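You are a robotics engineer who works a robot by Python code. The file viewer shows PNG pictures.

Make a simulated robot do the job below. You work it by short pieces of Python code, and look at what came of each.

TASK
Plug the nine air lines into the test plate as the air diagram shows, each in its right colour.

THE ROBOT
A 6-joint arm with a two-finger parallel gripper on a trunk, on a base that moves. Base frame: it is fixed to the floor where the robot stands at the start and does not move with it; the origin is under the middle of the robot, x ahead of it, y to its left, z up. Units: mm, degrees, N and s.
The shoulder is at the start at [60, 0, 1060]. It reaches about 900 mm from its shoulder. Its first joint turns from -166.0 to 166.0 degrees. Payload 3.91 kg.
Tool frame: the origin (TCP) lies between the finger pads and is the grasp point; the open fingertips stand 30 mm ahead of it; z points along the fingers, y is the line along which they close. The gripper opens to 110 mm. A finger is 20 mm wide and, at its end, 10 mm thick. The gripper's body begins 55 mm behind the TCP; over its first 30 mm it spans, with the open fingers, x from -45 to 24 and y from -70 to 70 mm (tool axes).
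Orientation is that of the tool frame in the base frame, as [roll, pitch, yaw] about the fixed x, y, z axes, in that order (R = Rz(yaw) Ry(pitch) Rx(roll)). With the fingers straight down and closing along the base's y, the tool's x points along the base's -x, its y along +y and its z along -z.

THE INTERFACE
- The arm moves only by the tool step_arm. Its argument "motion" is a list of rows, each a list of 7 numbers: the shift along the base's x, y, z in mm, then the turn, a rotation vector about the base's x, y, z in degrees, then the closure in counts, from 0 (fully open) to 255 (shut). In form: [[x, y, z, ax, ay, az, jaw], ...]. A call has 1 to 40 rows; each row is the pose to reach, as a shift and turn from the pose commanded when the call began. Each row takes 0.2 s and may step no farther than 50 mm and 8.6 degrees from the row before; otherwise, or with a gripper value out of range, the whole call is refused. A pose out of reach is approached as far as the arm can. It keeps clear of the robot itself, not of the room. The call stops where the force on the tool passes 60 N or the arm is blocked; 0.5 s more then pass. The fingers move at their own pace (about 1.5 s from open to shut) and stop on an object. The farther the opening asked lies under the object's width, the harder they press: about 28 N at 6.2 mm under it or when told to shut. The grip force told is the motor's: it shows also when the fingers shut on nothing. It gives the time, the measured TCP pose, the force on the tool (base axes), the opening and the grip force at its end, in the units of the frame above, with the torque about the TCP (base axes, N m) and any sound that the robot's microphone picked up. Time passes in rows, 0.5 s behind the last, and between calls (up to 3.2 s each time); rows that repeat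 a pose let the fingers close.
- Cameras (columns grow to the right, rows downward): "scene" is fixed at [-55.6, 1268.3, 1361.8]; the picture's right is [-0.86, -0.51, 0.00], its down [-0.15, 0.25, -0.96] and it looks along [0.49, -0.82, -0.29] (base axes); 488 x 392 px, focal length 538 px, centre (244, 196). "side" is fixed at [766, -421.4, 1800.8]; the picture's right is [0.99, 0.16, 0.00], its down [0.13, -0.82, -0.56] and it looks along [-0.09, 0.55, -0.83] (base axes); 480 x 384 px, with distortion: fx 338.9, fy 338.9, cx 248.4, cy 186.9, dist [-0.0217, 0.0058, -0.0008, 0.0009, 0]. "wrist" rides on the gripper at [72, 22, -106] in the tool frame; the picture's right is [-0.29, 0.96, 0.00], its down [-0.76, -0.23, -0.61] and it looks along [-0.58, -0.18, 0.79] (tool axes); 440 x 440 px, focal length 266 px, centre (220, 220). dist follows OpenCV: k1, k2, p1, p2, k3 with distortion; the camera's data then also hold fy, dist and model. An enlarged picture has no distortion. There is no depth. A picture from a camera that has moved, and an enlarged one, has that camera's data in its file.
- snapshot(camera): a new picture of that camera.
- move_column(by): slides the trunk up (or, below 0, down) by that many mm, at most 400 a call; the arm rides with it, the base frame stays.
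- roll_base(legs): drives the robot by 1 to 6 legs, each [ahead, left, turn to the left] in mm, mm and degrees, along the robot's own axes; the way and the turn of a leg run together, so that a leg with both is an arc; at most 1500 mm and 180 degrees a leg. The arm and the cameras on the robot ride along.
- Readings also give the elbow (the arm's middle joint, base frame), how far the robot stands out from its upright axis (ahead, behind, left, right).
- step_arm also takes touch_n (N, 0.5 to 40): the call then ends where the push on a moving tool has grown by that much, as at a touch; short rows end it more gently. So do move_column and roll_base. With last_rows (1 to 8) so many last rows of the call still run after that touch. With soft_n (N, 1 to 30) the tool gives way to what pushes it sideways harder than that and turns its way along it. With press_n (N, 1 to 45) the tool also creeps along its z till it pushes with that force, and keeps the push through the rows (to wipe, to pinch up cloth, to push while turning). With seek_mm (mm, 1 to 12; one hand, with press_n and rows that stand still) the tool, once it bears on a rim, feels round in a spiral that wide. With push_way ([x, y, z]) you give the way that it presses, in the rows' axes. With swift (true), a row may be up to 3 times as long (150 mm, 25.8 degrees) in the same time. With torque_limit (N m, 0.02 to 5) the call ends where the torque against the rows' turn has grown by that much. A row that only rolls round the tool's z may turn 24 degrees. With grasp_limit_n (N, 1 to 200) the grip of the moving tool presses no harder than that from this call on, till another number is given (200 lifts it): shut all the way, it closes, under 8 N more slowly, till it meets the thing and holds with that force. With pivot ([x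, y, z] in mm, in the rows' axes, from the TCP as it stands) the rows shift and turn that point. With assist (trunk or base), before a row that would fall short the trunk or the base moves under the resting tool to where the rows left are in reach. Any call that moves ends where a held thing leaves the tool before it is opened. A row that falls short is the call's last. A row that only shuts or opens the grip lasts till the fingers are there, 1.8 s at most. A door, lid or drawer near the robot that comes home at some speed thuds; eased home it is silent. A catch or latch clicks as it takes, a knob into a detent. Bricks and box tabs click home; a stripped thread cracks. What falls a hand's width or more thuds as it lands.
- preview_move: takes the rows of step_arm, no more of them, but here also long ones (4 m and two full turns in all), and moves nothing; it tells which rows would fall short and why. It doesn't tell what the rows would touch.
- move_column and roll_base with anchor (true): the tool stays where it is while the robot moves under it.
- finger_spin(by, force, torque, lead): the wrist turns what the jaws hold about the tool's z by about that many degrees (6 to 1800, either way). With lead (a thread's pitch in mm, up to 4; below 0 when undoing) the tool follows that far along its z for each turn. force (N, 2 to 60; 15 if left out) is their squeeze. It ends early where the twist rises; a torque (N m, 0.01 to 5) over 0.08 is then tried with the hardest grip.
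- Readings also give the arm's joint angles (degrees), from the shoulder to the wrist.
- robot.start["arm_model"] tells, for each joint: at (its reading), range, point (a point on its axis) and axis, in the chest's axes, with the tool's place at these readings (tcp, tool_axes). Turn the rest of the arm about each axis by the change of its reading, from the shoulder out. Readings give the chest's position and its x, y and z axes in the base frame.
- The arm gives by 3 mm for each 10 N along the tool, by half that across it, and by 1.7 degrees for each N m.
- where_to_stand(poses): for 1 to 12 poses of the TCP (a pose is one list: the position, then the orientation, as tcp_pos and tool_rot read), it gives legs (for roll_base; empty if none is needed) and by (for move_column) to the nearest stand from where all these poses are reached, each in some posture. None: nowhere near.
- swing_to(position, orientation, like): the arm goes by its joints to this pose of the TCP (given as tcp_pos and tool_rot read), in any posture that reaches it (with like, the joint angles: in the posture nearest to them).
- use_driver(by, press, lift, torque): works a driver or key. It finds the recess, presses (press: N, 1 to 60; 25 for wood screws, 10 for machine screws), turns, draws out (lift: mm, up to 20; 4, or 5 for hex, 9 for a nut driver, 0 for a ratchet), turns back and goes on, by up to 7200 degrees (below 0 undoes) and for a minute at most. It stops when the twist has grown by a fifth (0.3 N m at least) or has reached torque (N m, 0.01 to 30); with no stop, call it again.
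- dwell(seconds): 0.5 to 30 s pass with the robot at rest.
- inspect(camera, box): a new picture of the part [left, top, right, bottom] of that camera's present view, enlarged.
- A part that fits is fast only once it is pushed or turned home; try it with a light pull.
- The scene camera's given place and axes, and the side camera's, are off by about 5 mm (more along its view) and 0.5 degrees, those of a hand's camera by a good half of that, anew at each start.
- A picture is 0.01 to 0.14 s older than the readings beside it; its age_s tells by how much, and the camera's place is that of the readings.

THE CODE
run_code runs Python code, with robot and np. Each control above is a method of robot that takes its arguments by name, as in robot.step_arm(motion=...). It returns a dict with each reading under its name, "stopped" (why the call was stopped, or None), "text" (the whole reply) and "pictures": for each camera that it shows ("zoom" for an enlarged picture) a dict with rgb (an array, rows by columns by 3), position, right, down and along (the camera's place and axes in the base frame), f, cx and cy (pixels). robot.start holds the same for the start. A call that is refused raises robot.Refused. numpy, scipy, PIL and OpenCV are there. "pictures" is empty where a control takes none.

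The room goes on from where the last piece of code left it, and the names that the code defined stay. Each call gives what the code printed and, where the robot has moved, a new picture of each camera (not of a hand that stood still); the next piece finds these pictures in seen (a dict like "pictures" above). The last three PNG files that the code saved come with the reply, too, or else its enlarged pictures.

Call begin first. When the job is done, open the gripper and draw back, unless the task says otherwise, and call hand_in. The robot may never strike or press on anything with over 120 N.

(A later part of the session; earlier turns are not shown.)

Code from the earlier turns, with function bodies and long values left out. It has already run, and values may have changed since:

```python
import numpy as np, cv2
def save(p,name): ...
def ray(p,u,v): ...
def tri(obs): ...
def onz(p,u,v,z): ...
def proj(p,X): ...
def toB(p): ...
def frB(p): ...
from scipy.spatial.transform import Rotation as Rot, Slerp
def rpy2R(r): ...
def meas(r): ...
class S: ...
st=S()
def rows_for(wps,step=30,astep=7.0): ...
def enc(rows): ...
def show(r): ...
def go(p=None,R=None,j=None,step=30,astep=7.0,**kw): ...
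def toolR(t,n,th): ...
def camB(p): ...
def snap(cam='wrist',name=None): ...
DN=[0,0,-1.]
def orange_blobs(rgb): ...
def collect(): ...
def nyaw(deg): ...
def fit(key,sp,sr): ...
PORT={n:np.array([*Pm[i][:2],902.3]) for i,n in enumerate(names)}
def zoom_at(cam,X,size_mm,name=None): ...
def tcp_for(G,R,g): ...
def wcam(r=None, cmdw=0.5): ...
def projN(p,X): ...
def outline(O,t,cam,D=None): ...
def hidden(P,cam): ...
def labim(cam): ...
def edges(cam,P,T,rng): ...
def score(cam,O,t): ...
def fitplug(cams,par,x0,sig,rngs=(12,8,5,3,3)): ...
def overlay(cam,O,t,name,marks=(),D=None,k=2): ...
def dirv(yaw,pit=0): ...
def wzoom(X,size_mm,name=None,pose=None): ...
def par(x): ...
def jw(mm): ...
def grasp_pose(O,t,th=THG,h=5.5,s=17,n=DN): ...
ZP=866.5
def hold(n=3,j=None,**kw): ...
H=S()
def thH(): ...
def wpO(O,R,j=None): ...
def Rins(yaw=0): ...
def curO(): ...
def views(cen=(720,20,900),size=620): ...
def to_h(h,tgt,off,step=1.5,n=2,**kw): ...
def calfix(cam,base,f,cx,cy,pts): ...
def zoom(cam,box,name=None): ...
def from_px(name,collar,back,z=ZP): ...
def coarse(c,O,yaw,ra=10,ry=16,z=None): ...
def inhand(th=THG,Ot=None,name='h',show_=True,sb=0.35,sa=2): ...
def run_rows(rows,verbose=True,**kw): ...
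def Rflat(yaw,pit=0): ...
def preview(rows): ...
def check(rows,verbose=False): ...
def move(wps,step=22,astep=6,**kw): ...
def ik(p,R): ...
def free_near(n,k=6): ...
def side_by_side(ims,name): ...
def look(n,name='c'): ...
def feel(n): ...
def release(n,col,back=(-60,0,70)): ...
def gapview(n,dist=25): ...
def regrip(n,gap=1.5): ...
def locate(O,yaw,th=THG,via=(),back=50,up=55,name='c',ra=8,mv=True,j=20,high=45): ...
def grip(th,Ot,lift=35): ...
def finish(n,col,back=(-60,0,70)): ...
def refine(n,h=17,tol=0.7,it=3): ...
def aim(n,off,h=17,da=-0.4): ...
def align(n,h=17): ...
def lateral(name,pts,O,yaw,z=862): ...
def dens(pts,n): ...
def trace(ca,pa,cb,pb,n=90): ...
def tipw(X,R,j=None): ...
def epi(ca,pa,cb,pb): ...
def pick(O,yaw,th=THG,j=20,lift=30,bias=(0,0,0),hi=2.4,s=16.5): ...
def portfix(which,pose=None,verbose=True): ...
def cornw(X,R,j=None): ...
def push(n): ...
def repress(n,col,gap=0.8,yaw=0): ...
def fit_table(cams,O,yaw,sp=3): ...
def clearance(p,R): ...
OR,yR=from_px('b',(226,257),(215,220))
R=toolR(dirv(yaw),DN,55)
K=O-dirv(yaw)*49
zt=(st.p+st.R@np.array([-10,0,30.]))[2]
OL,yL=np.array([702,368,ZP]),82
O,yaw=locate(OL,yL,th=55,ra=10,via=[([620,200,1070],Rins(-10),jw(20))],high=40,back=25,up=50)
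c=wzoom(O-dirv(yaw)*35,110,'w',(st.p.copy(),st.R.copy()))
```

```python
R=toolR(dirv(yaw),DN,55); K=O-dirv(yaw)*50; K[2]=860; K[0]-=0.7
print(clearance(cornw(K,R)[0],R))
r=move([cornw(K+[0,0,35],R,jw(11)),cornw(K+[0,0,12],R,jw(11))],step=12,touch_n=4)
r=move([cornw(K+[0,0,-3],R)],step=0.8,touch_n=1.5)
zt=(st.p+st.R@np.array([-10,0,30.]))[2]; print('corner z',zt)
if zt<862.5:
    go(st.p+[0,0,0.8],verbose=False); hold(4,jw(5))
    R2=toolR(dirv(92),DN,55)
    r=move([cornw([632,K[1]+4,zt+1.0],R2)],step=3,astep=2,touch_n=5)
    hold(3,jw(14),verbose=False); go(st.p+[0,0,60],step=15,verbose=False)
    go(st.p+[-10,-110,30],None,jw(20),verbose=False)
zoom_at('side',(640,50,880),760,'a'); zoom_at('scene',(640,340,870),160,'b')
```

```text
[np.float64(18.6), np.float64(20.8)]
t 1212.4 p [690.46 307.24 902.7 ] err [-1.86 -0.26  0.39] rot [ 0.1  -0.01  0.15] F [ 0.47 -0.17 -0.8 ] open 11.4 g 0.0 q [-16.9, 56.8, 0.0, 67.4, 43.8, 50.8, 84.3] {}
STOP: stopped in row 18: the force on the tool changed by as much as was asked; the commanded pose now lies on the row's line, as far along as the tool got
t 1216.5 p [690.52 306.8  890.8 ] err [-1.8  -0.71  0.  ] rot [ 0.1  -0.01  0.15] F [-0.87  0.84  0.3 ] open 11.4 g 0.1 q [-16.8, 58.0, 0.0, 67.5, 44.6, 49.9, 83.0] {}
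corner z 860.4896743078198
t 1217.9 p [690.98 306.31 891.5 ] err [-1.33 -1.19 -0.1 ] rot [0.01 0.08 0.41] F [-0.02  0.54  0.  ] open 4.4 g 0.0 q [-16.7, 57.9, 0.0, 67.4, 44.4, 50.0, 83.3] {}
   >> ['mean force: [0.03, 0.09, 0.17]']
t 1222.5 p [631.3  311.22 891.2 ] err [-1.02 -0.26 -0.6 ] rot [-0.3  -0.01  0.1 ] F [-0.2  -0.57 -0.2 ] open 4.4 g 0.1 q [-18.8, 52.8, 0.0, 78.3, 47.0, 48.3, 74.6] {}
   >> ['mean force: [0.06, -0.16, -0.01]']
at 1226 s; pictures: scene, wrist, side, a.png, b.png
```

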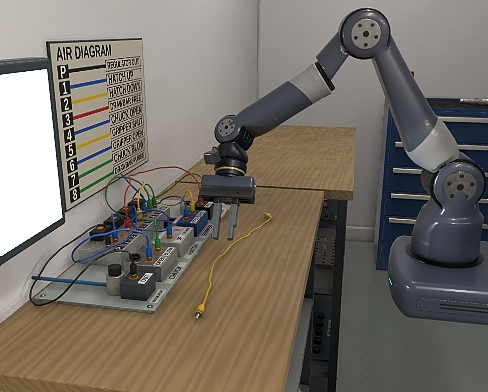

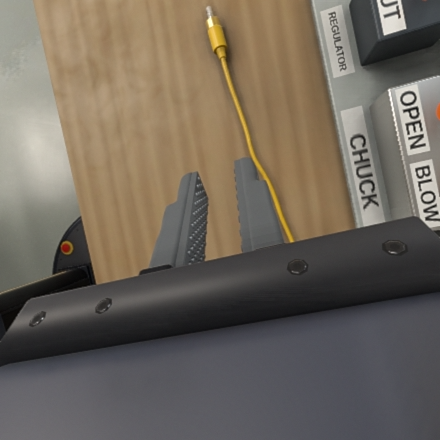

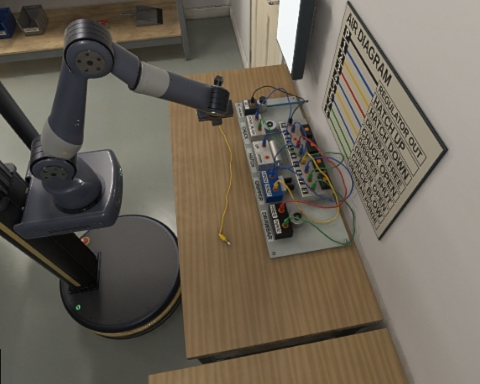

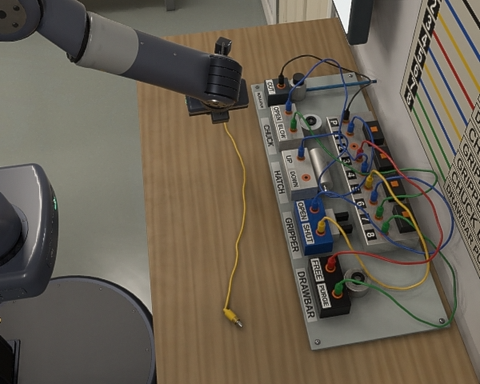

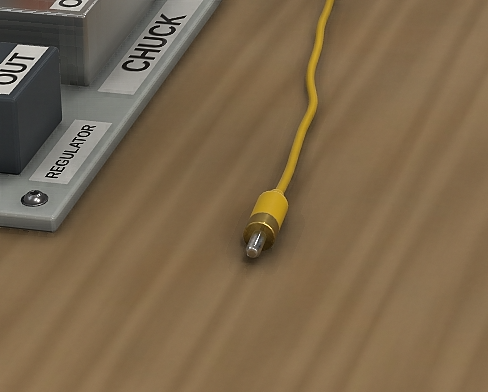

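```python
O,yaw=from_px('b',(258,232),(271,203)); print(O,yaw)
O,yaw=locate(O,90,ra=8,high=15)
tgt=PORT['2']
if pick(O,yaw,s=17):
    r=move([wpO([635,320,970],st.R),wpO([700,210,1070],Rins(-40)),wpO([830,130,1090],Rins(0)),wpO(tgt+[4,0,150],Rins(0)),wpO(tgt+[4,0,60],Rins(0))],step=12,astep=4)
    r=move([wpO(tgt+[1,0,27],Rins(0))],step=5,touch_n=3)
    zoom_at('side',(700,-50,900),640,'a')
    if not r['stopped']: align('2')
```

```text
[629.44 367.98 866.5 ] 93.50834643520312
t 1227.4 p [628.45 280.72 940.2 ] err [-0.99 -1.43 -1.2 ] rot [ 0.1  -0.29 -0.11] F [-0.64 -0.62  0.2 ] open 19.6 g 0.0 q [-10.0, 50.3, 0.0, 84.2, 69.0, 59.8, 54.1] {}
plug [629.41 369.68 866.49] 93.4 {'n': 63, 'inl': 0.97}
refit [629.84 368.73 866.63] 93.3 {'n': 51, 'inl': 0.92}
STOP: stopped in row 10: the force on the tool changed by as much as was asked; the commanded pose now lies on the row's line, as far along as the tool got
touch at -2.0 -2.0
   >> ['mean force: [0.0, -1.17, 2.96]']
open 11.5 F [-1.09 -0.99  2.6 ]
inhand [36.69  0.12 19.51 34.93  0.69] {'n': 39, 'inl': 0.92}
t 1250.9 p [ 870.64  115.93 1001.5 ] err [-2.42  0.72  2.49] rot [-0.25 -0.07 -0.07] F [ 0.05  0.73 -0.3 ] open 11.4 g 28.4 q [-8.2, 56.6, 0.0, 48.2, -7.4, 40.8, 12.2] {}
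t 1252.8 p [868.67 115.77 967.4 ] err [-1.38  0.56  1.39] rot [-0.25 -0.07 -0.07] F [-0.88  0.21 -0.3 ] open 11.5 g 28.1 q [-8.1, 58.4, 0.0, 50.9, -8.1, 36.3, 13.2] {}
inhand [37.05  0.01 19.33 36.58 -0.01] {'n': 40, 'inl': 0.95}
portfix ['2'] [-2.15 -0.19  1.21 -0.25 -0.07 -0.07] meas [-2.28  0.96  0.89] res [-0.1  0.1]
portfix ['2'] [-2.08 -0.51  2.14 -0.25 -0.06 -0.07] meas [-1.69  0.25  2.54] res [-0.1 -0. ]
portfix [] [-1.1  -0.75  0.61 -0.25 -0.07 -0.07] meas [-1.1  -0.75  0.61] res []
at 1255 s; pictures: scene, wrist, side, h.png, a.png, c.png
```

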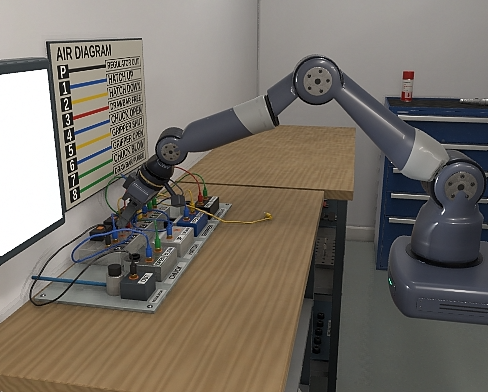

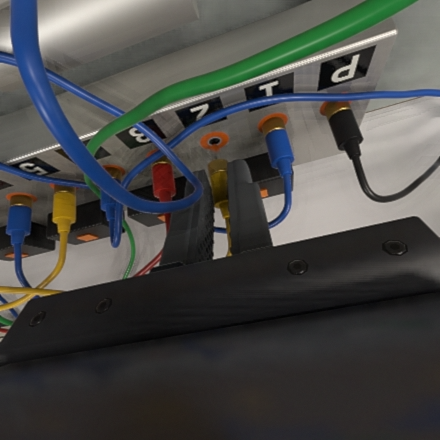

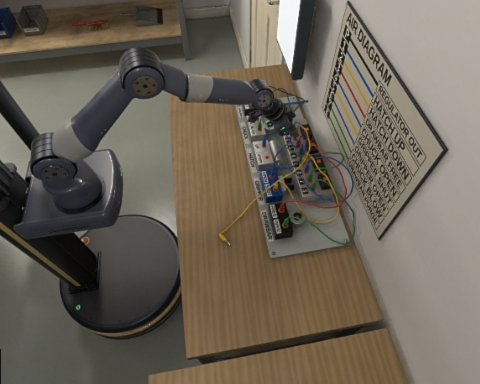

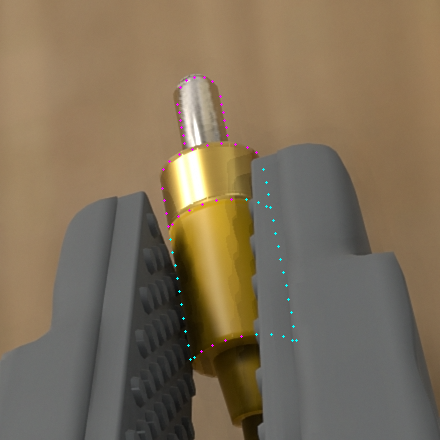

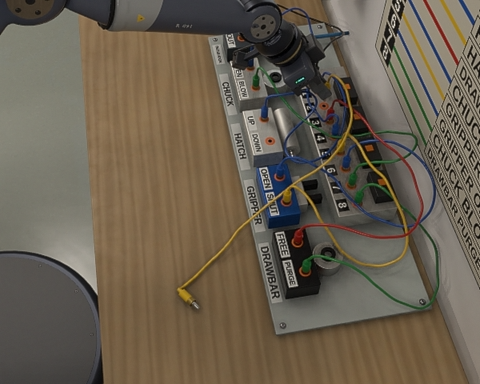

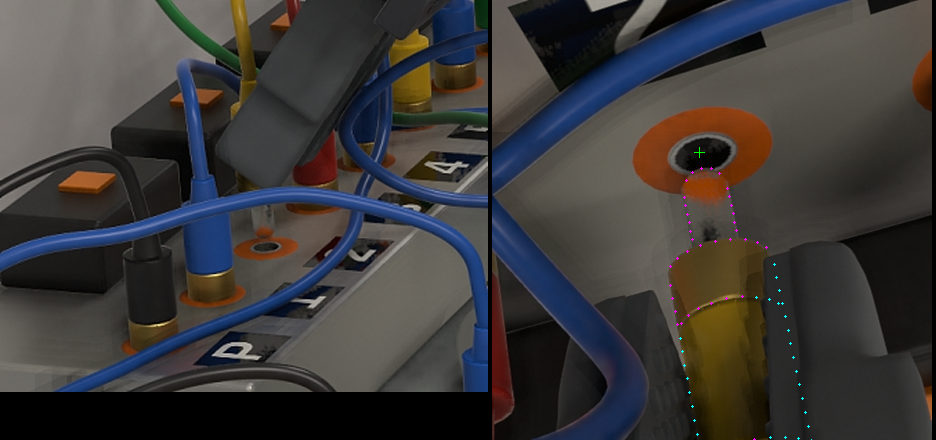

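```python
finish('2','yellow',back=(-55,0,80))
go([660,60,1090],verbose=False,touch_n=4)
zoom_at('side',(600,-190,870),130,'a'); zoom_at('scene',(600,-190,870),100,'b')
```

```text
STOP: stopped in row 12: the force on the tool changed by as much as was asked; the commanded pose now lies on the row's line, as far along as the tool got
felt at h 12.4 F [ 1.34 -1.01  1.5 ]
on the rim?
STOP: stopped in row 1: the force on the tool changed by as much as was asked; the commanded pose now lies on the row's line, as far along as the tool got
at 1259 s; pictures: scene, wrist, side, c.png, a.png, b.png
```

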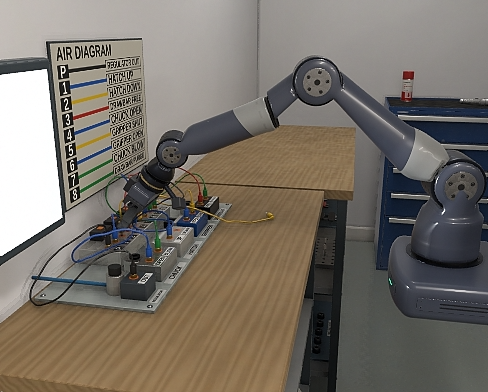

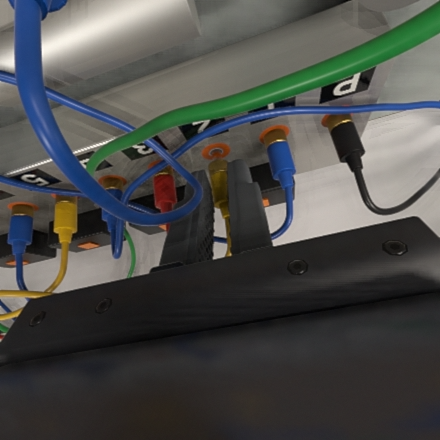

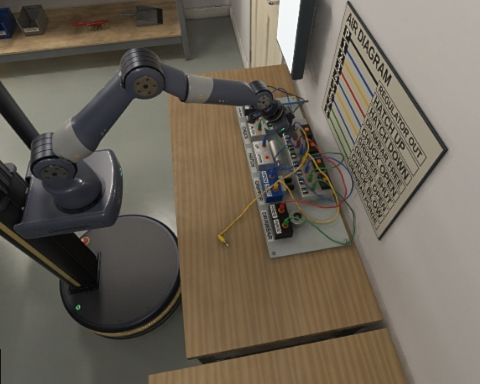

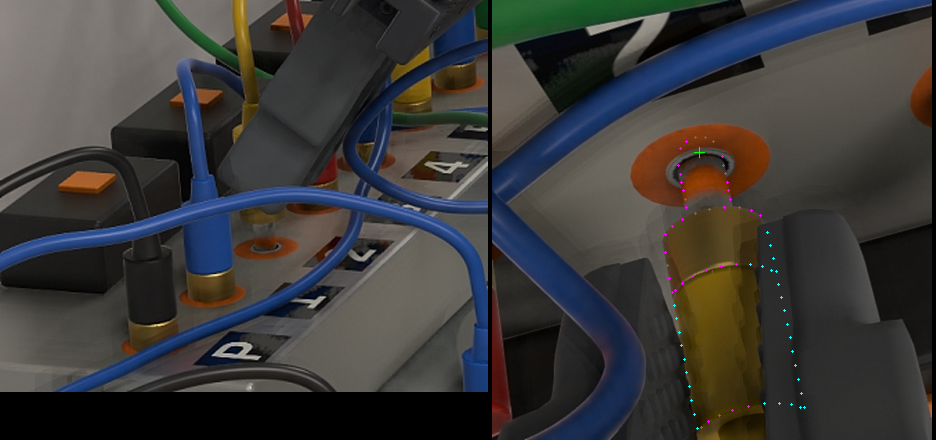

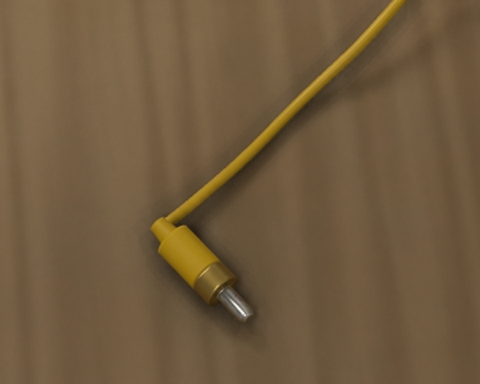

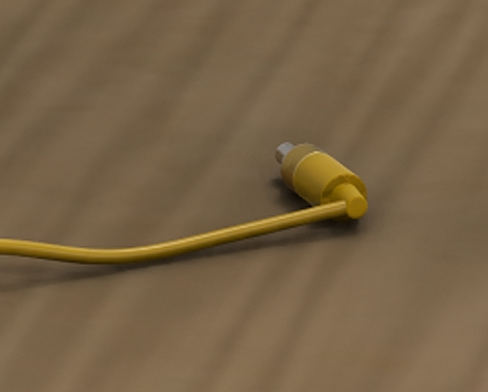

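```python
print(curO()+H.off-tgt, meas(st.last)[0]-st.p)
H.off=np.array([-1.6,-0.4,0.0]); tip=curO()+H.off+st.R@H.t*8-tgt; print(tip)
go(st.p+[-tip[0]-0.4,-tip[1],0],step=1,touch_n=6)
if push('2'):
    release('2','yellow',back=(-55,0,80))
    X=PORT['2']+[0,0,12]; side_by_side([zoom_at('scene',X,70)['rgb'],wzoom(X,110,None,(st.p.copy(),st.R.copy()))['rgb']],'d')
    go([660,60,1090],verbose=False,touch_n=4)
zoom_at('side',(600,-190,870),130,'a'); zoom_at('side',(720,-30,900),600,'b')
```

```text
[-1.43 -0.33 13.19] [-1.23  0.3  -1.74]
[-1.48 -0.25  3.87]
t 1259.5 p [868.67 115.77 949.6 ] err [-2.    0.05 -1.64] rot [-0.16  0.53 -0.01] F [-4.48 -0.96 -0.1 ] open 11.5 g 28.2 q [-8.2, 60.1, 0.0, 50.8, -8.4, 35.2, 13.5] {}
   >> ['mean force: [-3.83, -1.45, 7.45]']
  cmd h 3.0 meas h 6.0 F [-4.12 -0.24  7.9 ] open 11.5
   >> ['mean force: [-3.39, -3.12, 13.06]', 'heard: snap']
  cmd h -7.0 meas h 1.5 F [-4.02 -2.08 13.  ] open 11.5
   >> ['mean force: [-4.25, -2.73, 17.31]']
  cmd h -10.0 meas h 1.4 F [-4.8  -1.27 17.4 ] open 11.5
   >> ['mean force: [-1.74, -2.89, 4.12]']
  cmd h -0.5 meas h 0.9 F [-3.33 -2.22  4.1 ] open 11.5
   >> ['mean force: [-2.57, -1.19, 0.85]']
  cmd h 1.2 meas h 0.9 F [-2.88 -0.36  2.  ] open 11.5
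   >> ['mean force: [-1.75, -2.47, -0.88]']
  cmd h 2.7 meas h 0.9 F [-2.15 -1.89  0.  ] open 11.5
   >> ['mean force: [0.39, -1.42, -6.61]']
  cmd h 4.2 meas h 0.9 F [-1.01 -1.34 -7.8 ] open 11.5
   >> ['mean force: [-3.65, -3.15, 16.67]']
  cmd h -10.0 meas h 0.9 F [-4.53 -2.32 16.7 ] open 11.5
   >> ['mean force: [-2.09, -2.36, 4.38]']
  cmd h -2.0 meas h 0.9 F [-2.74 -1.15  5.5 ] open 11.5
SEATED 2
   >> ['mean force: [-0.13, -0.09, -0.25]']
t 1282.7 p [ 799.78  117.15 1041.7 ] err [-1.57  1.42 -1.16] rot [-0.33 -0.07  0.37] F [ 0.46  0.69 -0.2 ] open 19.6 g 0.1 q [-9.2, 42.7, 0.0, 66.3, -8.9, 36.6, 14.3] {}
at 1290 s; pictures: scene, wrist, side, d.png, a.png, b.png
```

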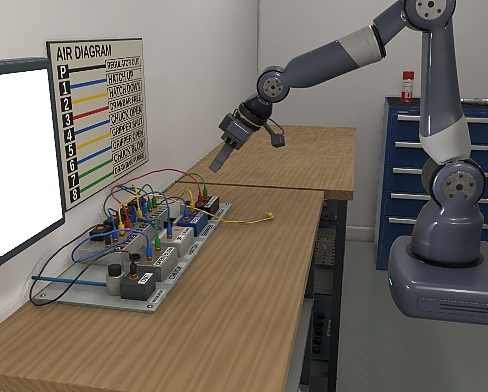

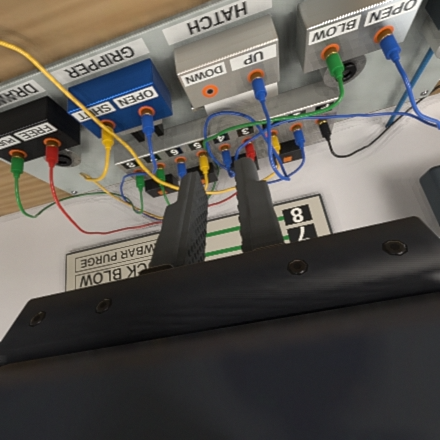

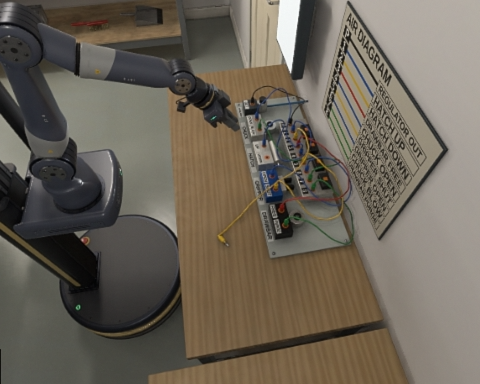

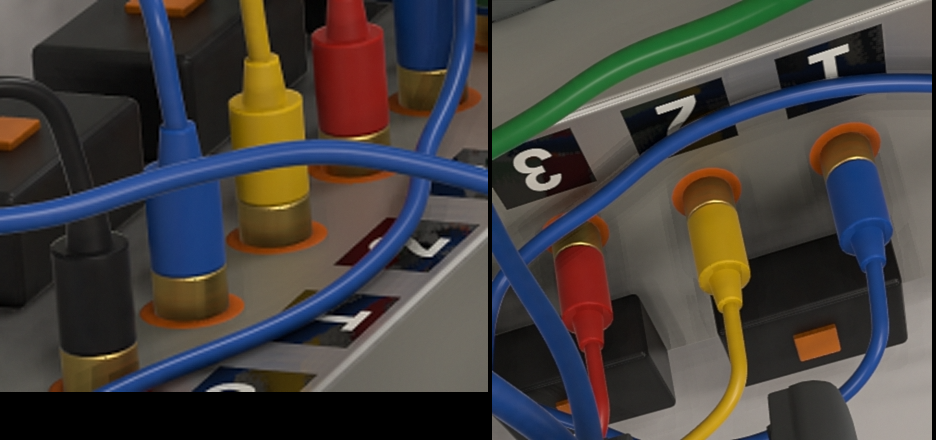

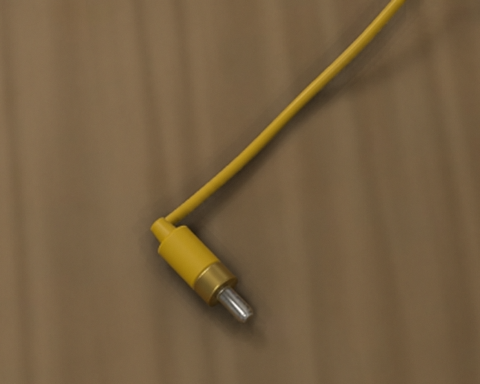

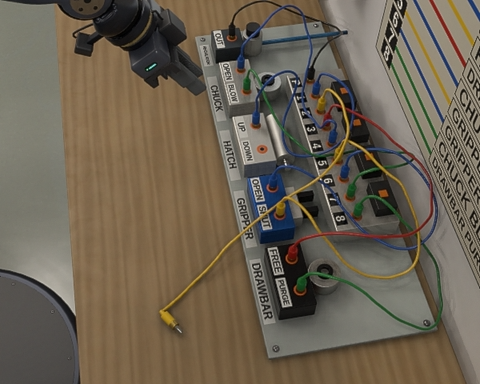

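```python
O,yaw=from_px('a',(221,293),(172,238)); print(O,yaw)
th=38; p,R,_,_=grasp_pose(O,dirv(yaw),th); print(ik(p,R))
O,yaw=locate(O,yaw,th=th,ra=6,via=[([600,-100,1070],Rins(30),jw(20)),([580,-140,1030],toolR(dirv(-90),DN,50),jw(20))],high=35,back=45)
```

```text
[ 591.63 -218.22  866.5 ] -59.35739474738792
[  13.51   46.    110.85 -114.91   38.57  -26.9   348.7 ]
t 1295.9 p [ 551.23 -150.65  941.7 ] err [ 0.11 -0.81 -0.65] rot [-0.19  0.32  0.28] F [ 0.6   0.21 -0.6 ] open 19.6 g 0.1 q [7.8, 34.7, 0.0, 116.7, -102.5, 39.2, -36.7] {}
plug [ 594.29 -216.16  866.81] -57.8 {'n': 66, 'inl': 0.85}
at 1296 s; pictures: scene, wrist, side, c.png
```

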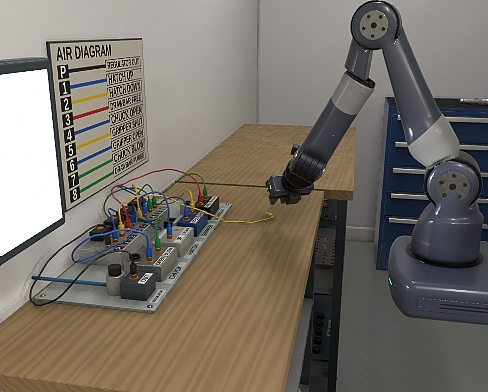

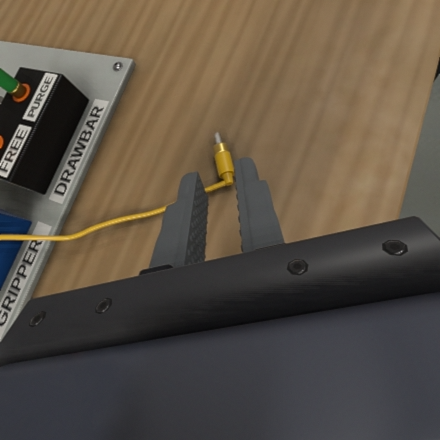

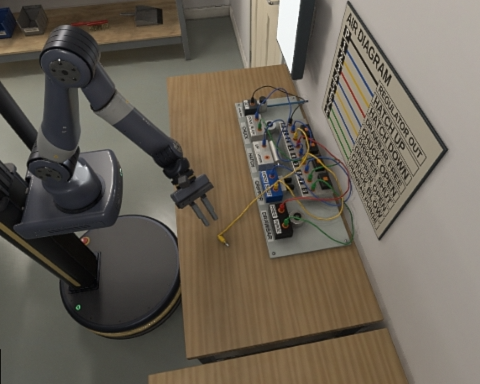

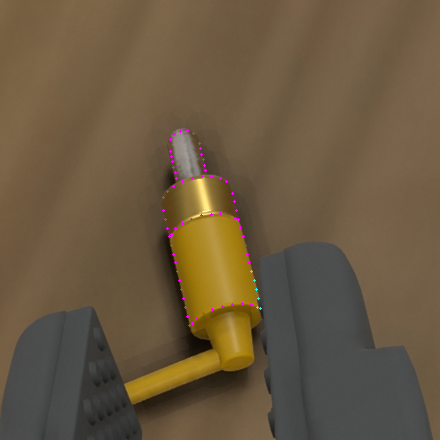

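```python
ok=pick(O,yaw,th=th,s=16); print(ok)
if ok:
    r=move([wpO([590,-215,930],Rflat(-90)),wpO([585,-205,950],Rflat(-125))],step=8,astep=4,touch_n=3)
    H.O,H.t=inhand(H.th,H.O0)
zoom_at('scene',curO()+[20,20,0],150,'b'); zoom_at('side',(680,-100,900),400,'a')
```

```text
refit [ 594.73 -216.22  867.06] -57.2 {'n': 54, 'inl': 0.78}
STOP: stopped in row 9: the force on the tool changed by as much as was asked; the commanded pose now lies on the row's line, as far along as the tool got
touch at -1.4 -1.4
   >> ['mean force: [0.98, 1.86, 3.63]']
open 11.6 F [1.56 2.   4.9 ]
inhand [33.92  0.17 20.41 38.28  0.37] {'n': 39, 'inl': 0.87}
True
t 1309.6 p [ 604.57 -177.07  972.2 ] err [0.03 0.33 1.62] rot [0.21 0.46 0.17] F [-0.62 -1.16 -1.1 ] open 11.6 g 28.2 q [7.9, 53.9, 0.0, 67.6, -44.4, 89.2, -50.0] {}
inhand [34.16 -0.14 20.33 38.95 -0.73] {'n': 38, 'inl': 0.97}
at 1310 s; pictures: scene, wrist, side, h.png, b.png, a.png
```

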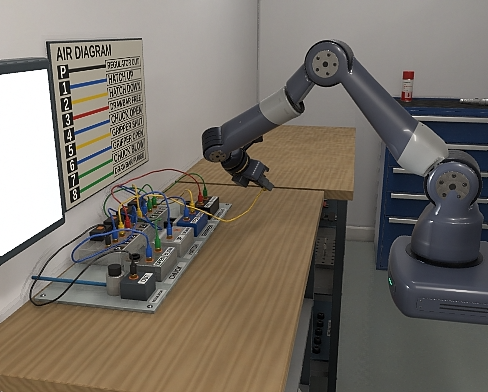

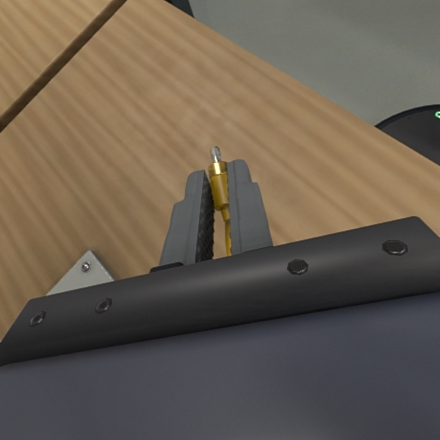

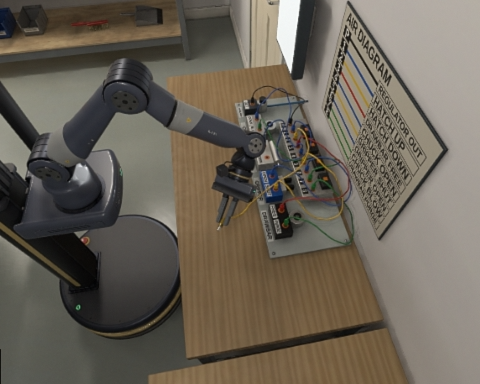

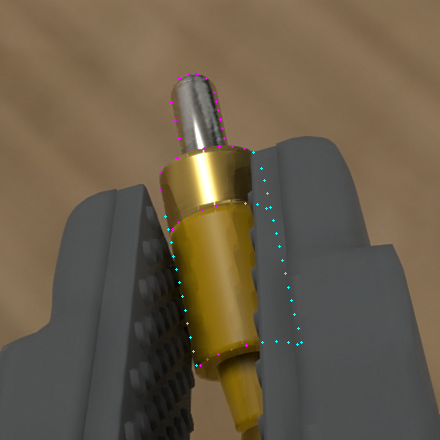

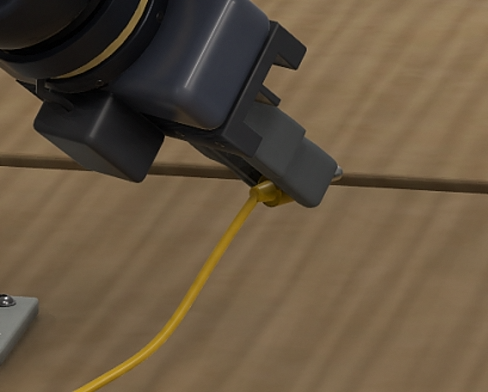

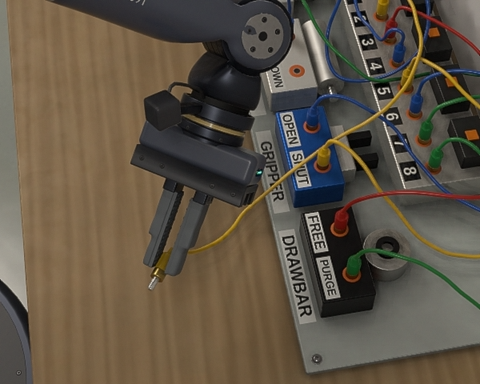

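```python
tgt=PORT['DOWN']; ims=[]
for w in [[wpO([640,-170,1040],Rins(35))],[wpO([760,-130,1140],Rins(0))],[wpO([850,-110,1130],Rins(-10))]]:
    r=move(w,step=10,astep=4); ims.append(zoom_at('scene',curO()+[40,20,-20],260)['rgb'])
    if r['stopped']: break
side_by_side(ims,'a'); zoom_at('side',(850,0,920),440,'b')
```

```text
t 1315.4 p [ 622.27 -182.8  1075.6 ] err [-0.53 -0.93  1.78] rot [-0.1  -0.13  0.27] F [0.35 0.09 0.2 ] open 11.6 g 28.1 q [38.4, 30.9, 0.0, 81.0, 42.7, 62.9, -92.3] {}
t 1319.4 p [ 738.16 -129.96 1172.9 ] err [-0.94 -0.09 -0.92] rot [-0.    0.05  0.2 ] F [-1.36 -0.26 -0.3 ] open 11.6 g 28.0 q [19.4, 28.9, 0.0, 66.2, 16.3, 48.8, -26.5] {}
t 1322.4 p [ 830.87 -107.52 1163.6 ] err [ 1.42 -1.28 -0.22] rot [-0.05  0.16  0.24] F [ 0.87 -0.84  0.2 ] open 11.6 g 27.8 q [11.9, 42.4, 0.0, 46.7, 1.7, 52.1, -2.8] {}
at 1322 s; pictures: scene, wrist, side, a.png, b.png
```

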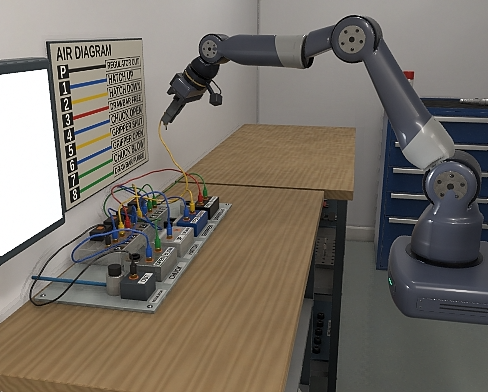

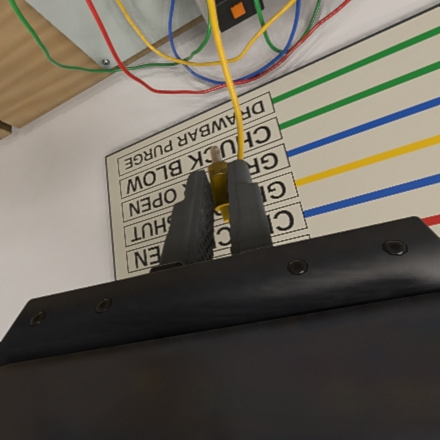

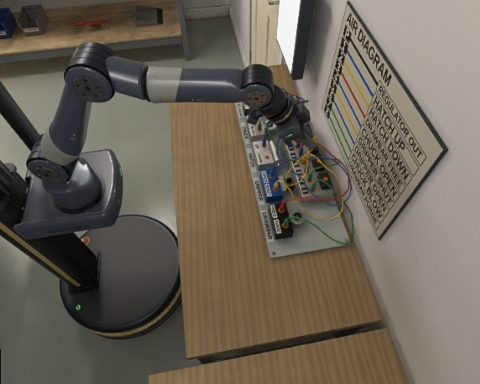

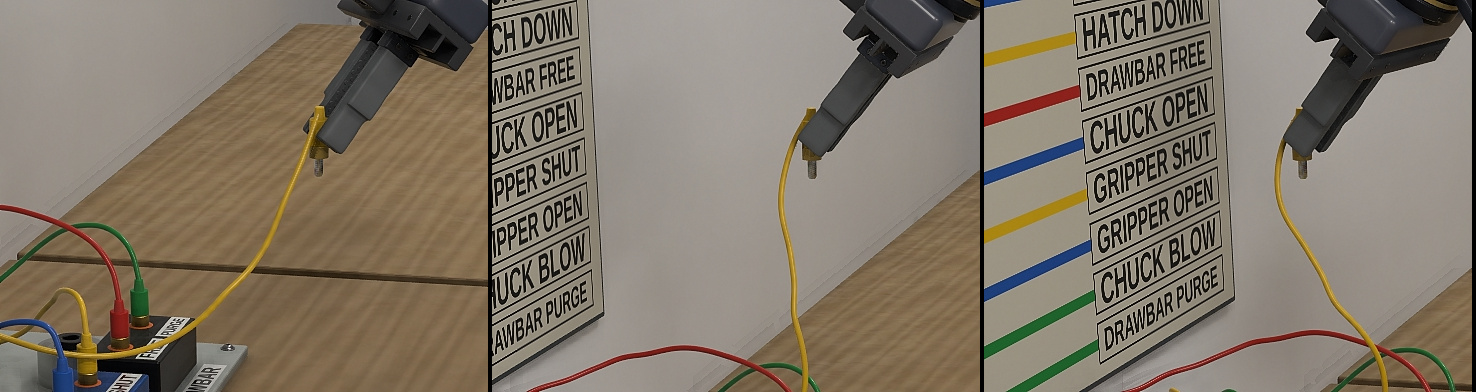

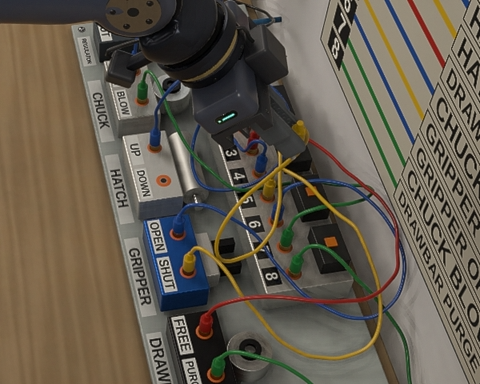

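```python
ims=[]
for w in [[wpO([760,-180,1130],Rins(20)),wpO([730,-250,1080],Rflat(-108,-30)),wpO([725,-300,1040],Rflat(-110,10))],[wpO([715,-340,1020],Rflat(-110,20))]]:
    rows=rows_for(w,10,4); check(rows,True)
    r=move(w,step=10,astep=4,touch_n=2.5)
    tail=curO()-st.R@H.t*34
    ims+= [wzoom(tail,70,None,(st.p.copy(),st.R.copy()))['rgb'],zoom_at('scene',tail+[10,40,-20],220)['rgb']]
    if r['stopped']: break
side_by_side(ims,'a')
```

```text
check True min [ 11.  37.  20. -60.  51. -94. 593.] max [ 29.  68.  55.  32. 100.  -2. 679.] dq 4.7
t 1334.9 p [ 737.7  -263.67 1056.6 ] err [0.19 1.57 1.89] rot [0.26 0.27 0.19] F [ 0.38  0.18 -0.1 ] open 11.6 g 27.5 q [11.1, 67.6, 0.0, 29.3, -60.1, 94.3, -80.0] {}
check True min [ 11.  68.  29. -70.  92. -80. 658.] max [ 13.  72.  31. -60.  94. -75. 662.] dq 2.0
t 1337.4 p [ 728.93 -304.59 1030.  ] err [ 0.75 -1.22  1.93] rot [-0.15  0.33  0.04] F [ 0.28 -0.42 -0.8 ] open 11.6 g 27.9 q [13.3, 71.9, 0.0, 31.3, -70.2, 91.9, -75.7] {}
at 1337 s; pictures: scene, wrist, side, a.png
```

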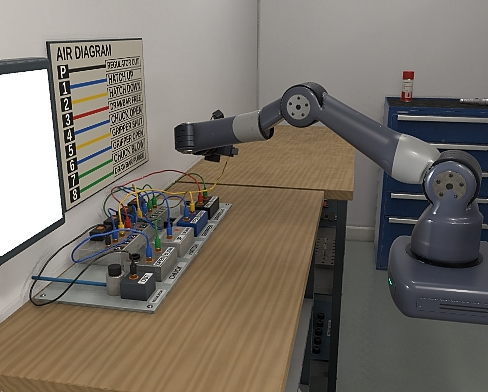

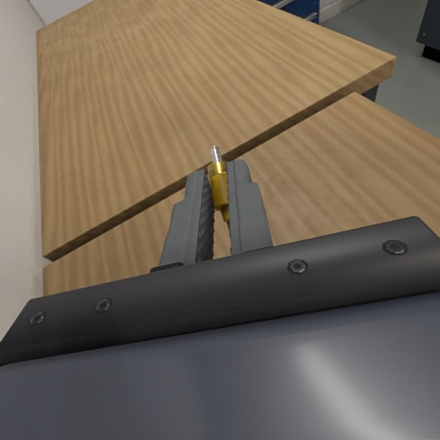

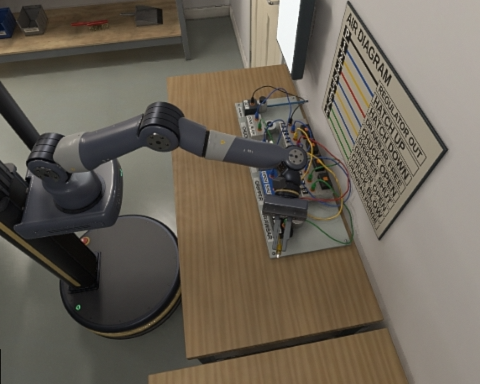

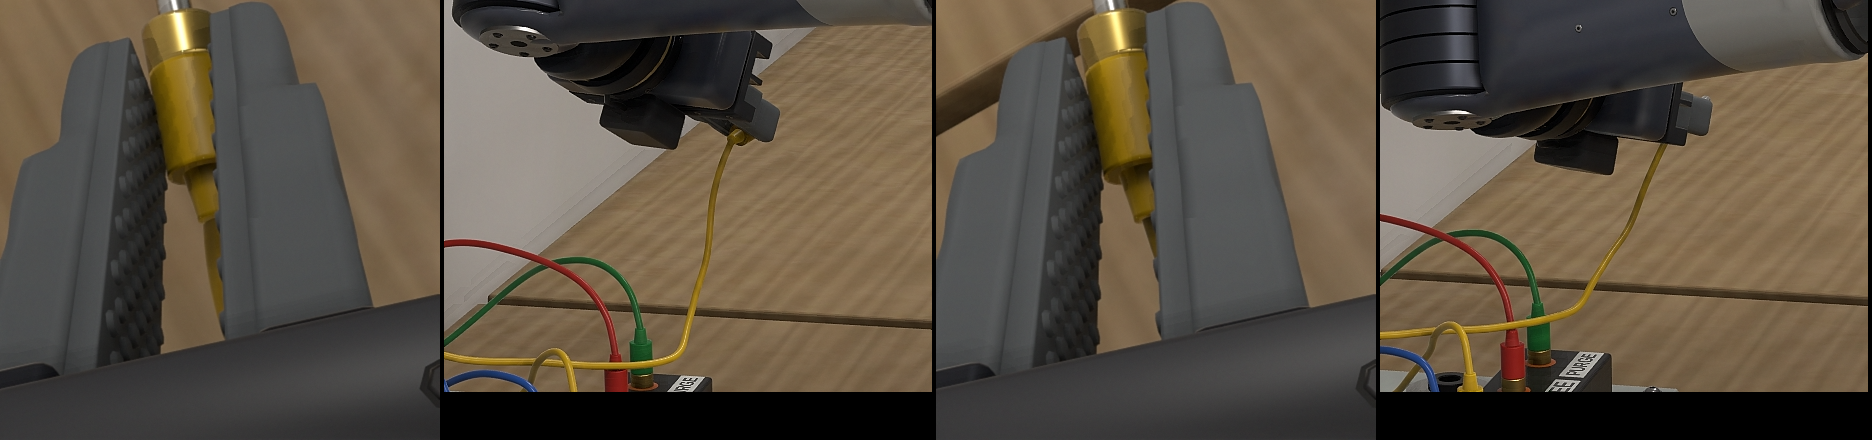

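```python
def Rroll(yaw,pit,roll):
    t=dirv(yaw,pit); n=np.array(DN)-t*(t@np.array(DN)); n=Rot.from_rotvec(t*np.radians(roll)).apply(n); return toolR(t,n,thH())
for roll in (-80,80): 
    R=Rroll(-110,20,roll); p=wpO([712,-355,1040],R)[0]; print(roll,ik(p,R),p-205*R[:,2])
ims=[]
def tailpics():
    tail=curO()-st.R@H.t*34
    return [wzoom(tail,70,None,(st.p.copy(),st.R.copy()))['rgb'],zoom_at('side',tail+[5,20,-5],150)['rgb']]
r=move([wpO([710,-355,1035],Rflat(-110,28))],step=4,astep=3,touch_n=1.5); hold(6,verbose=False); ims+=tailpics()
sg=-1 if (wpO([712,-355,1040],Rroll(-110,20,-80))[0]-205*Rroll(-110,20,-80)[:,2])[0]<750 else 1
r=move([wpO([712,-350,1040],Rroll(-110,24,sg*45)),wpO([712,-350,1040],Rroll(-110,20,sg*90))],step=6,astep=3,touch_n=2.5); ims+=tailpics()
side_by_side(ims,'a')
```

```text
-80 [  18.72   99.08   -9.8  -102.8   129.35 -168.48  804.86] [ 915.74 -226.39  998.47]
80 [  17.98   60.44   76.87 -124.66   73.68   35.3   511.38] [ 638.52 -125.59  998.22]
t 1338.9 p [ 722.9  -317.73 1038.1 ] err [-0.54 -0.06  0.53] rot [-0.12  0.1   0.11] F [ 0.59  1.38 -0.4 ] open 11.6 g 28.2 q [14.0, 73.0, 0.0, 32.3, -78.0, 92.8, -73.9] {}
   >> ['mean force: [-0.16, 0.01, -0.22]']
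t 1347.0 p [ 703.11 -314.01 1027.3 ] err [-0.11 -0.98 -1.01] rot [-0.04  0.49 -0.24] F [-0.56  0.52  0.7 ] open 11.6 g 27.9 q [18.4, 63.0, 0.0, 77.1, -130.4, 79.3, 46.3] {}
at 1347 s; pictures: scene, wrist, side, a.png
```

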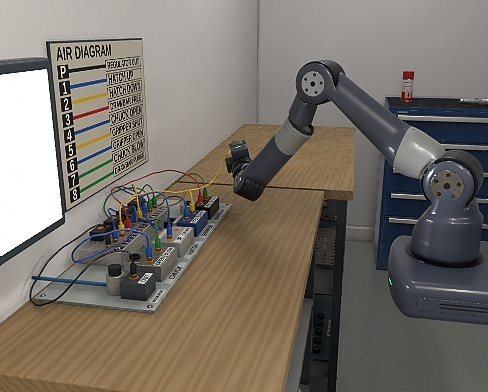

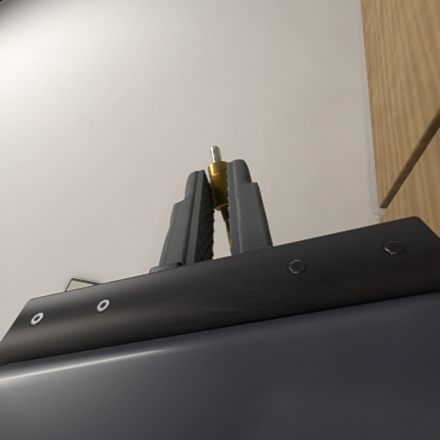

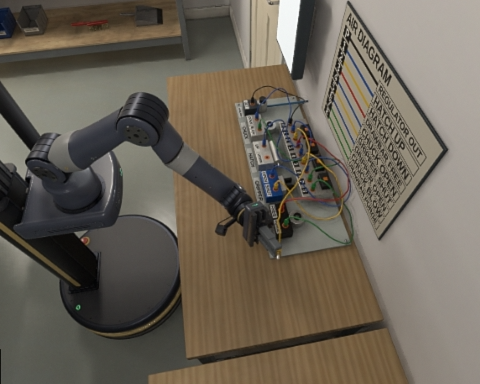

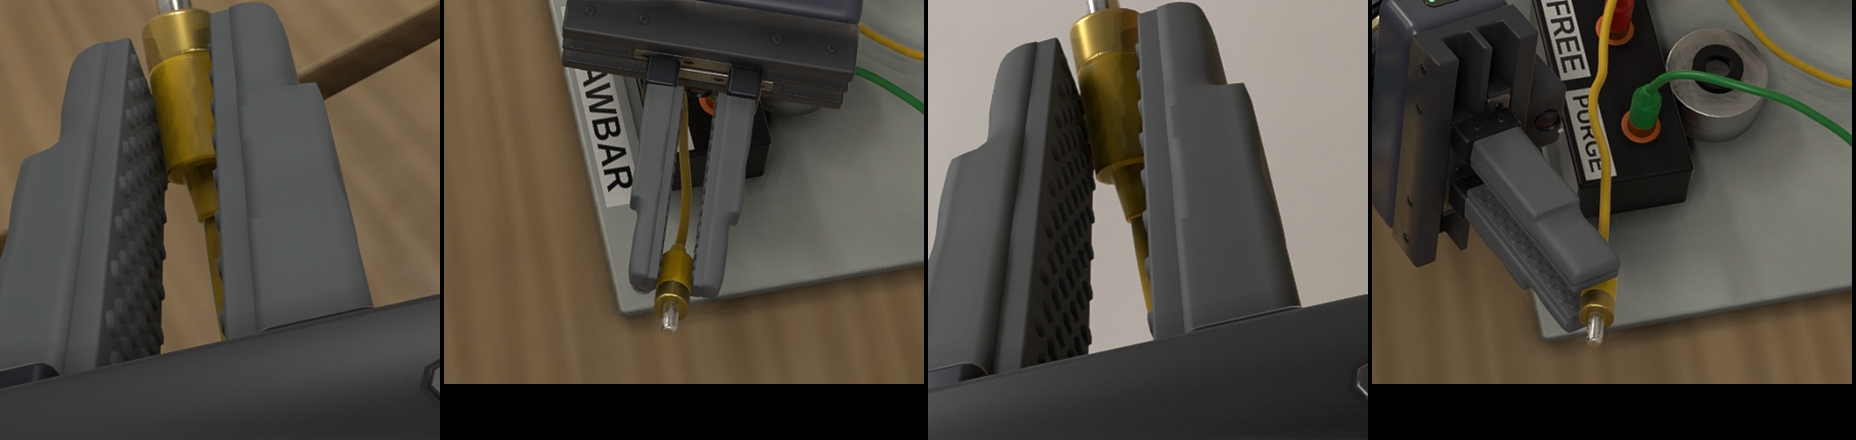

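```python
ims=[]
for w in [[wpO([725,-300,1060],Rroll(-110,-25,90))],[wpO([750,-220,1100],Rins(-18))]]:
    r=move(w,step=8,astep=4,touch_n=3); ims.append(zoom_at('scene',curO()+[30,40,0],240)['rgb'])
    if r['stopped']: break
H.O,H.t=inhand(H.th,H.O0)
side_by_side(ims,'a')
```

```text
t 1350.2 p [ 715.14 -265.66 1076.4 ] err [-0.72 -1.66  2.23] rot [0.22 0.17 0.15] F [-0.14  1.11  0.6 ] open 11.6 g 27.8 q [13.2, 43.7, 0.0, 77.4, -89.6, 50.6, 41.0] {}
t 1354.2 p [ 729.91 -214.66 1135.4 ] err [-0.26 -1.25  1.58] rot [0.03 0.36 0.44] F [-0.69  0.14 -0.6 ] open 11.6 g 27.8 q [24.4, 32.6, 0.0, 67.3, 6.4, 41.8, -10.3] {}
inhand [34.45 -0.28 20.39 38.93 -0.79] {'n': 38, 'inl': 0.92}
at 1354 s; pictures: scene, wrist, side, h.png, a.png
```

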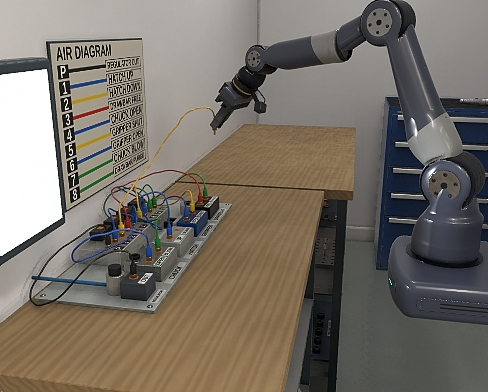

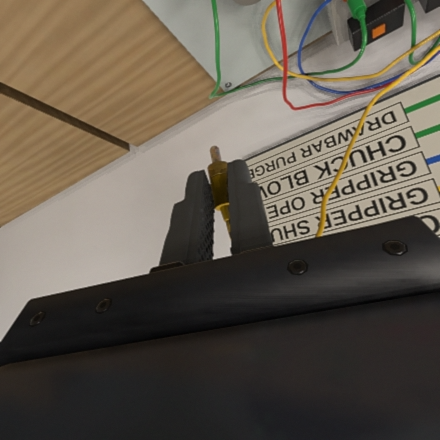

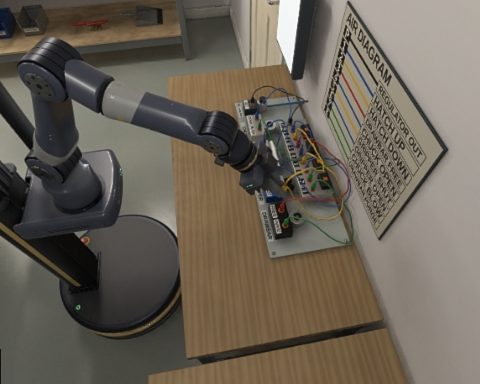

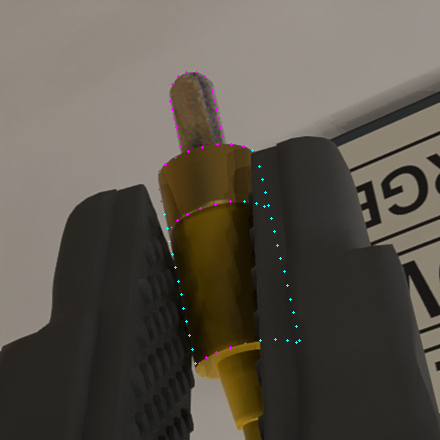

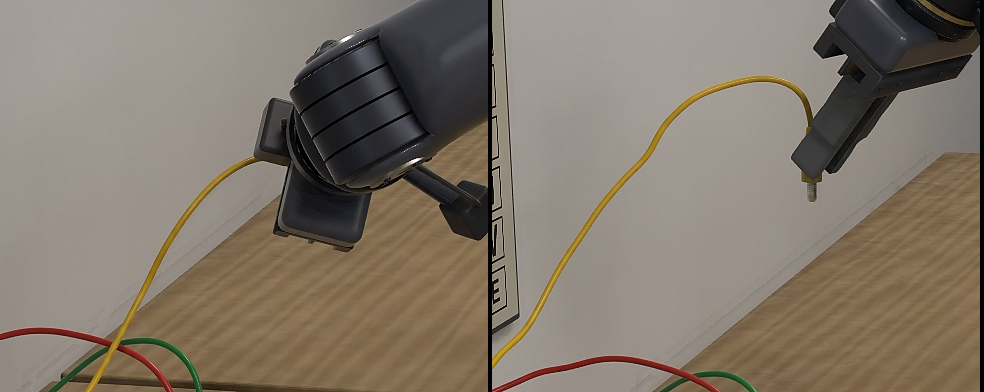

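```python
tgt=PORT['DOWN']; ims=[]
for w in [[wpO([810,-90,1100],Rins(-10)),wpO([785,40,1050],Rins(0))],[wpO(tgt+[0,0,70],Rins(0)),wpO(tgt+[0,0,26],Rins(0))]]:
    r=move(w,step=10,astep=4); ims.append(zoom_at('scene',(830,20,980),320)['rgb'])
    if r['stopped']: break
side_by_side(ims,'a')
align('DOWN')
```

```text
t 1360.8 p [ 764.84   40.94 1084.9 ] err [0.78 0.66 0.79] rot [-0.16  0.13  0.37] F [0.6  0.21 0.2 ] open 11.6 g 27.9 q [-1.2, 32.8, 0.0, 76.0, -1.0, 32.3, 1.3] {}
t 1363.8 p [753.69  52.   962.8 ] err [ 0.08 -0.01  0.39] rot [-0.08  0.13  0.44] F [-0.81  0.71  0.1 ] open 11.6 g 28.6 q [-2.6, 42.0, 0.0, 85.3, -5.7, 14.0, 7.1] {}
inhand [34.42 -0.04 20.35 39.05 -0.09] {'n': 39, 'inl': 0.97}
portfix ['DOWN'] [-0.79  0.05 -0.   -0.08  0.13  0.44] meas [-0.82  0.39 -0.11] res [-0.  0.]
portfix ['DOWN'] [-1.43 -0.05  0.16 -0.08  0.13  0.24] meas [-0.87  0.63  1.02] res [-0.1 -0.1]
portfix [] [-0.93  1.02 -0.   -0.    0.23  0.6 ] meas [-0.93  1.02 -0.  ] res []
at 1366 s; pictures: scene, wrist, side, a.png, c.png
```

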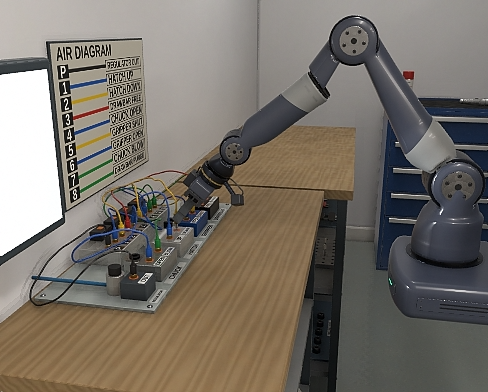

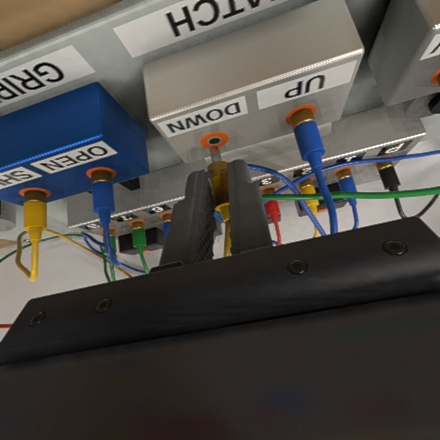

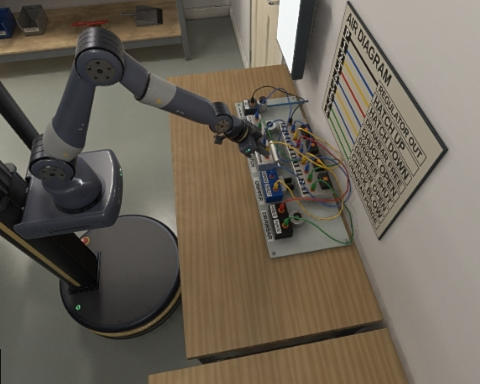

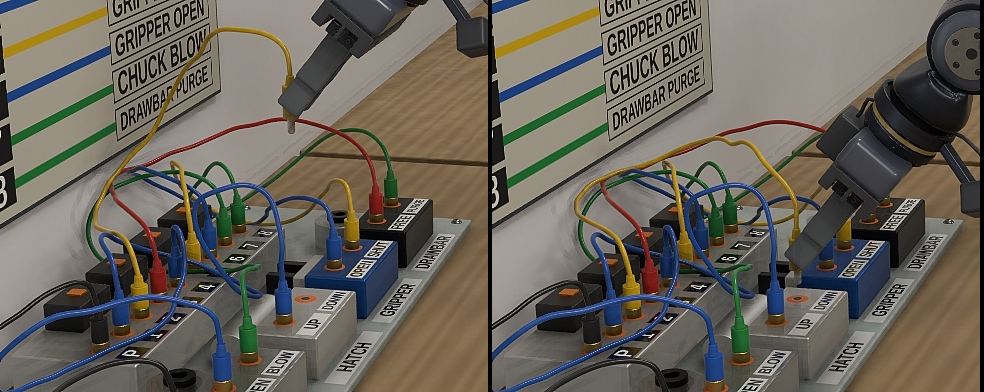

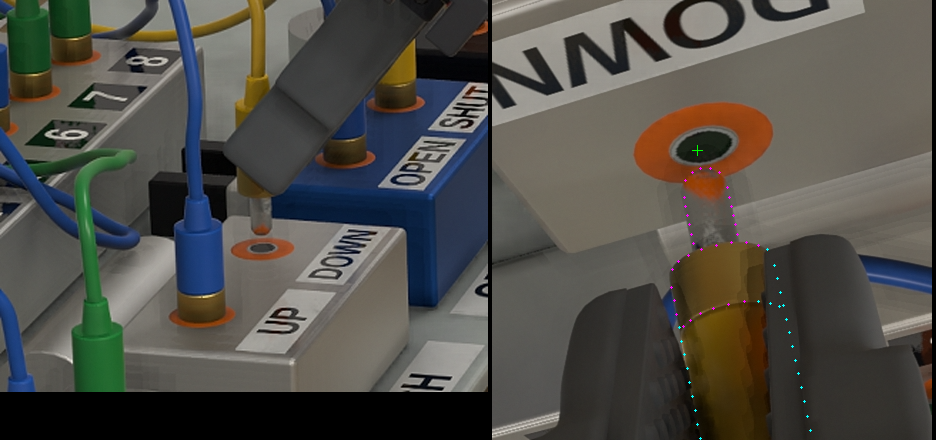

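```python
go(st.p+[0,0.4,0],verbose=False)
ok=finish('DOWN','yellow'); print(ok)
if ok:
    go([620,30,1090],verbose=False,touch_n=4)
    zoom_at('side',(840,50,920),560,'a'); zoom_at('scene',(840,70,930),330,'b')
```

```text
STOP: stopped in row 10: the force on the tool changed by as much as was asked; the commanded pose now lies on the row's line, as far along as the tool got
felt at h 12.8 F [ 0.58 -1.05 -1.2 ]
on the rim?
False
at 1369 s; pictures: scene, wrist, side, c.png
```

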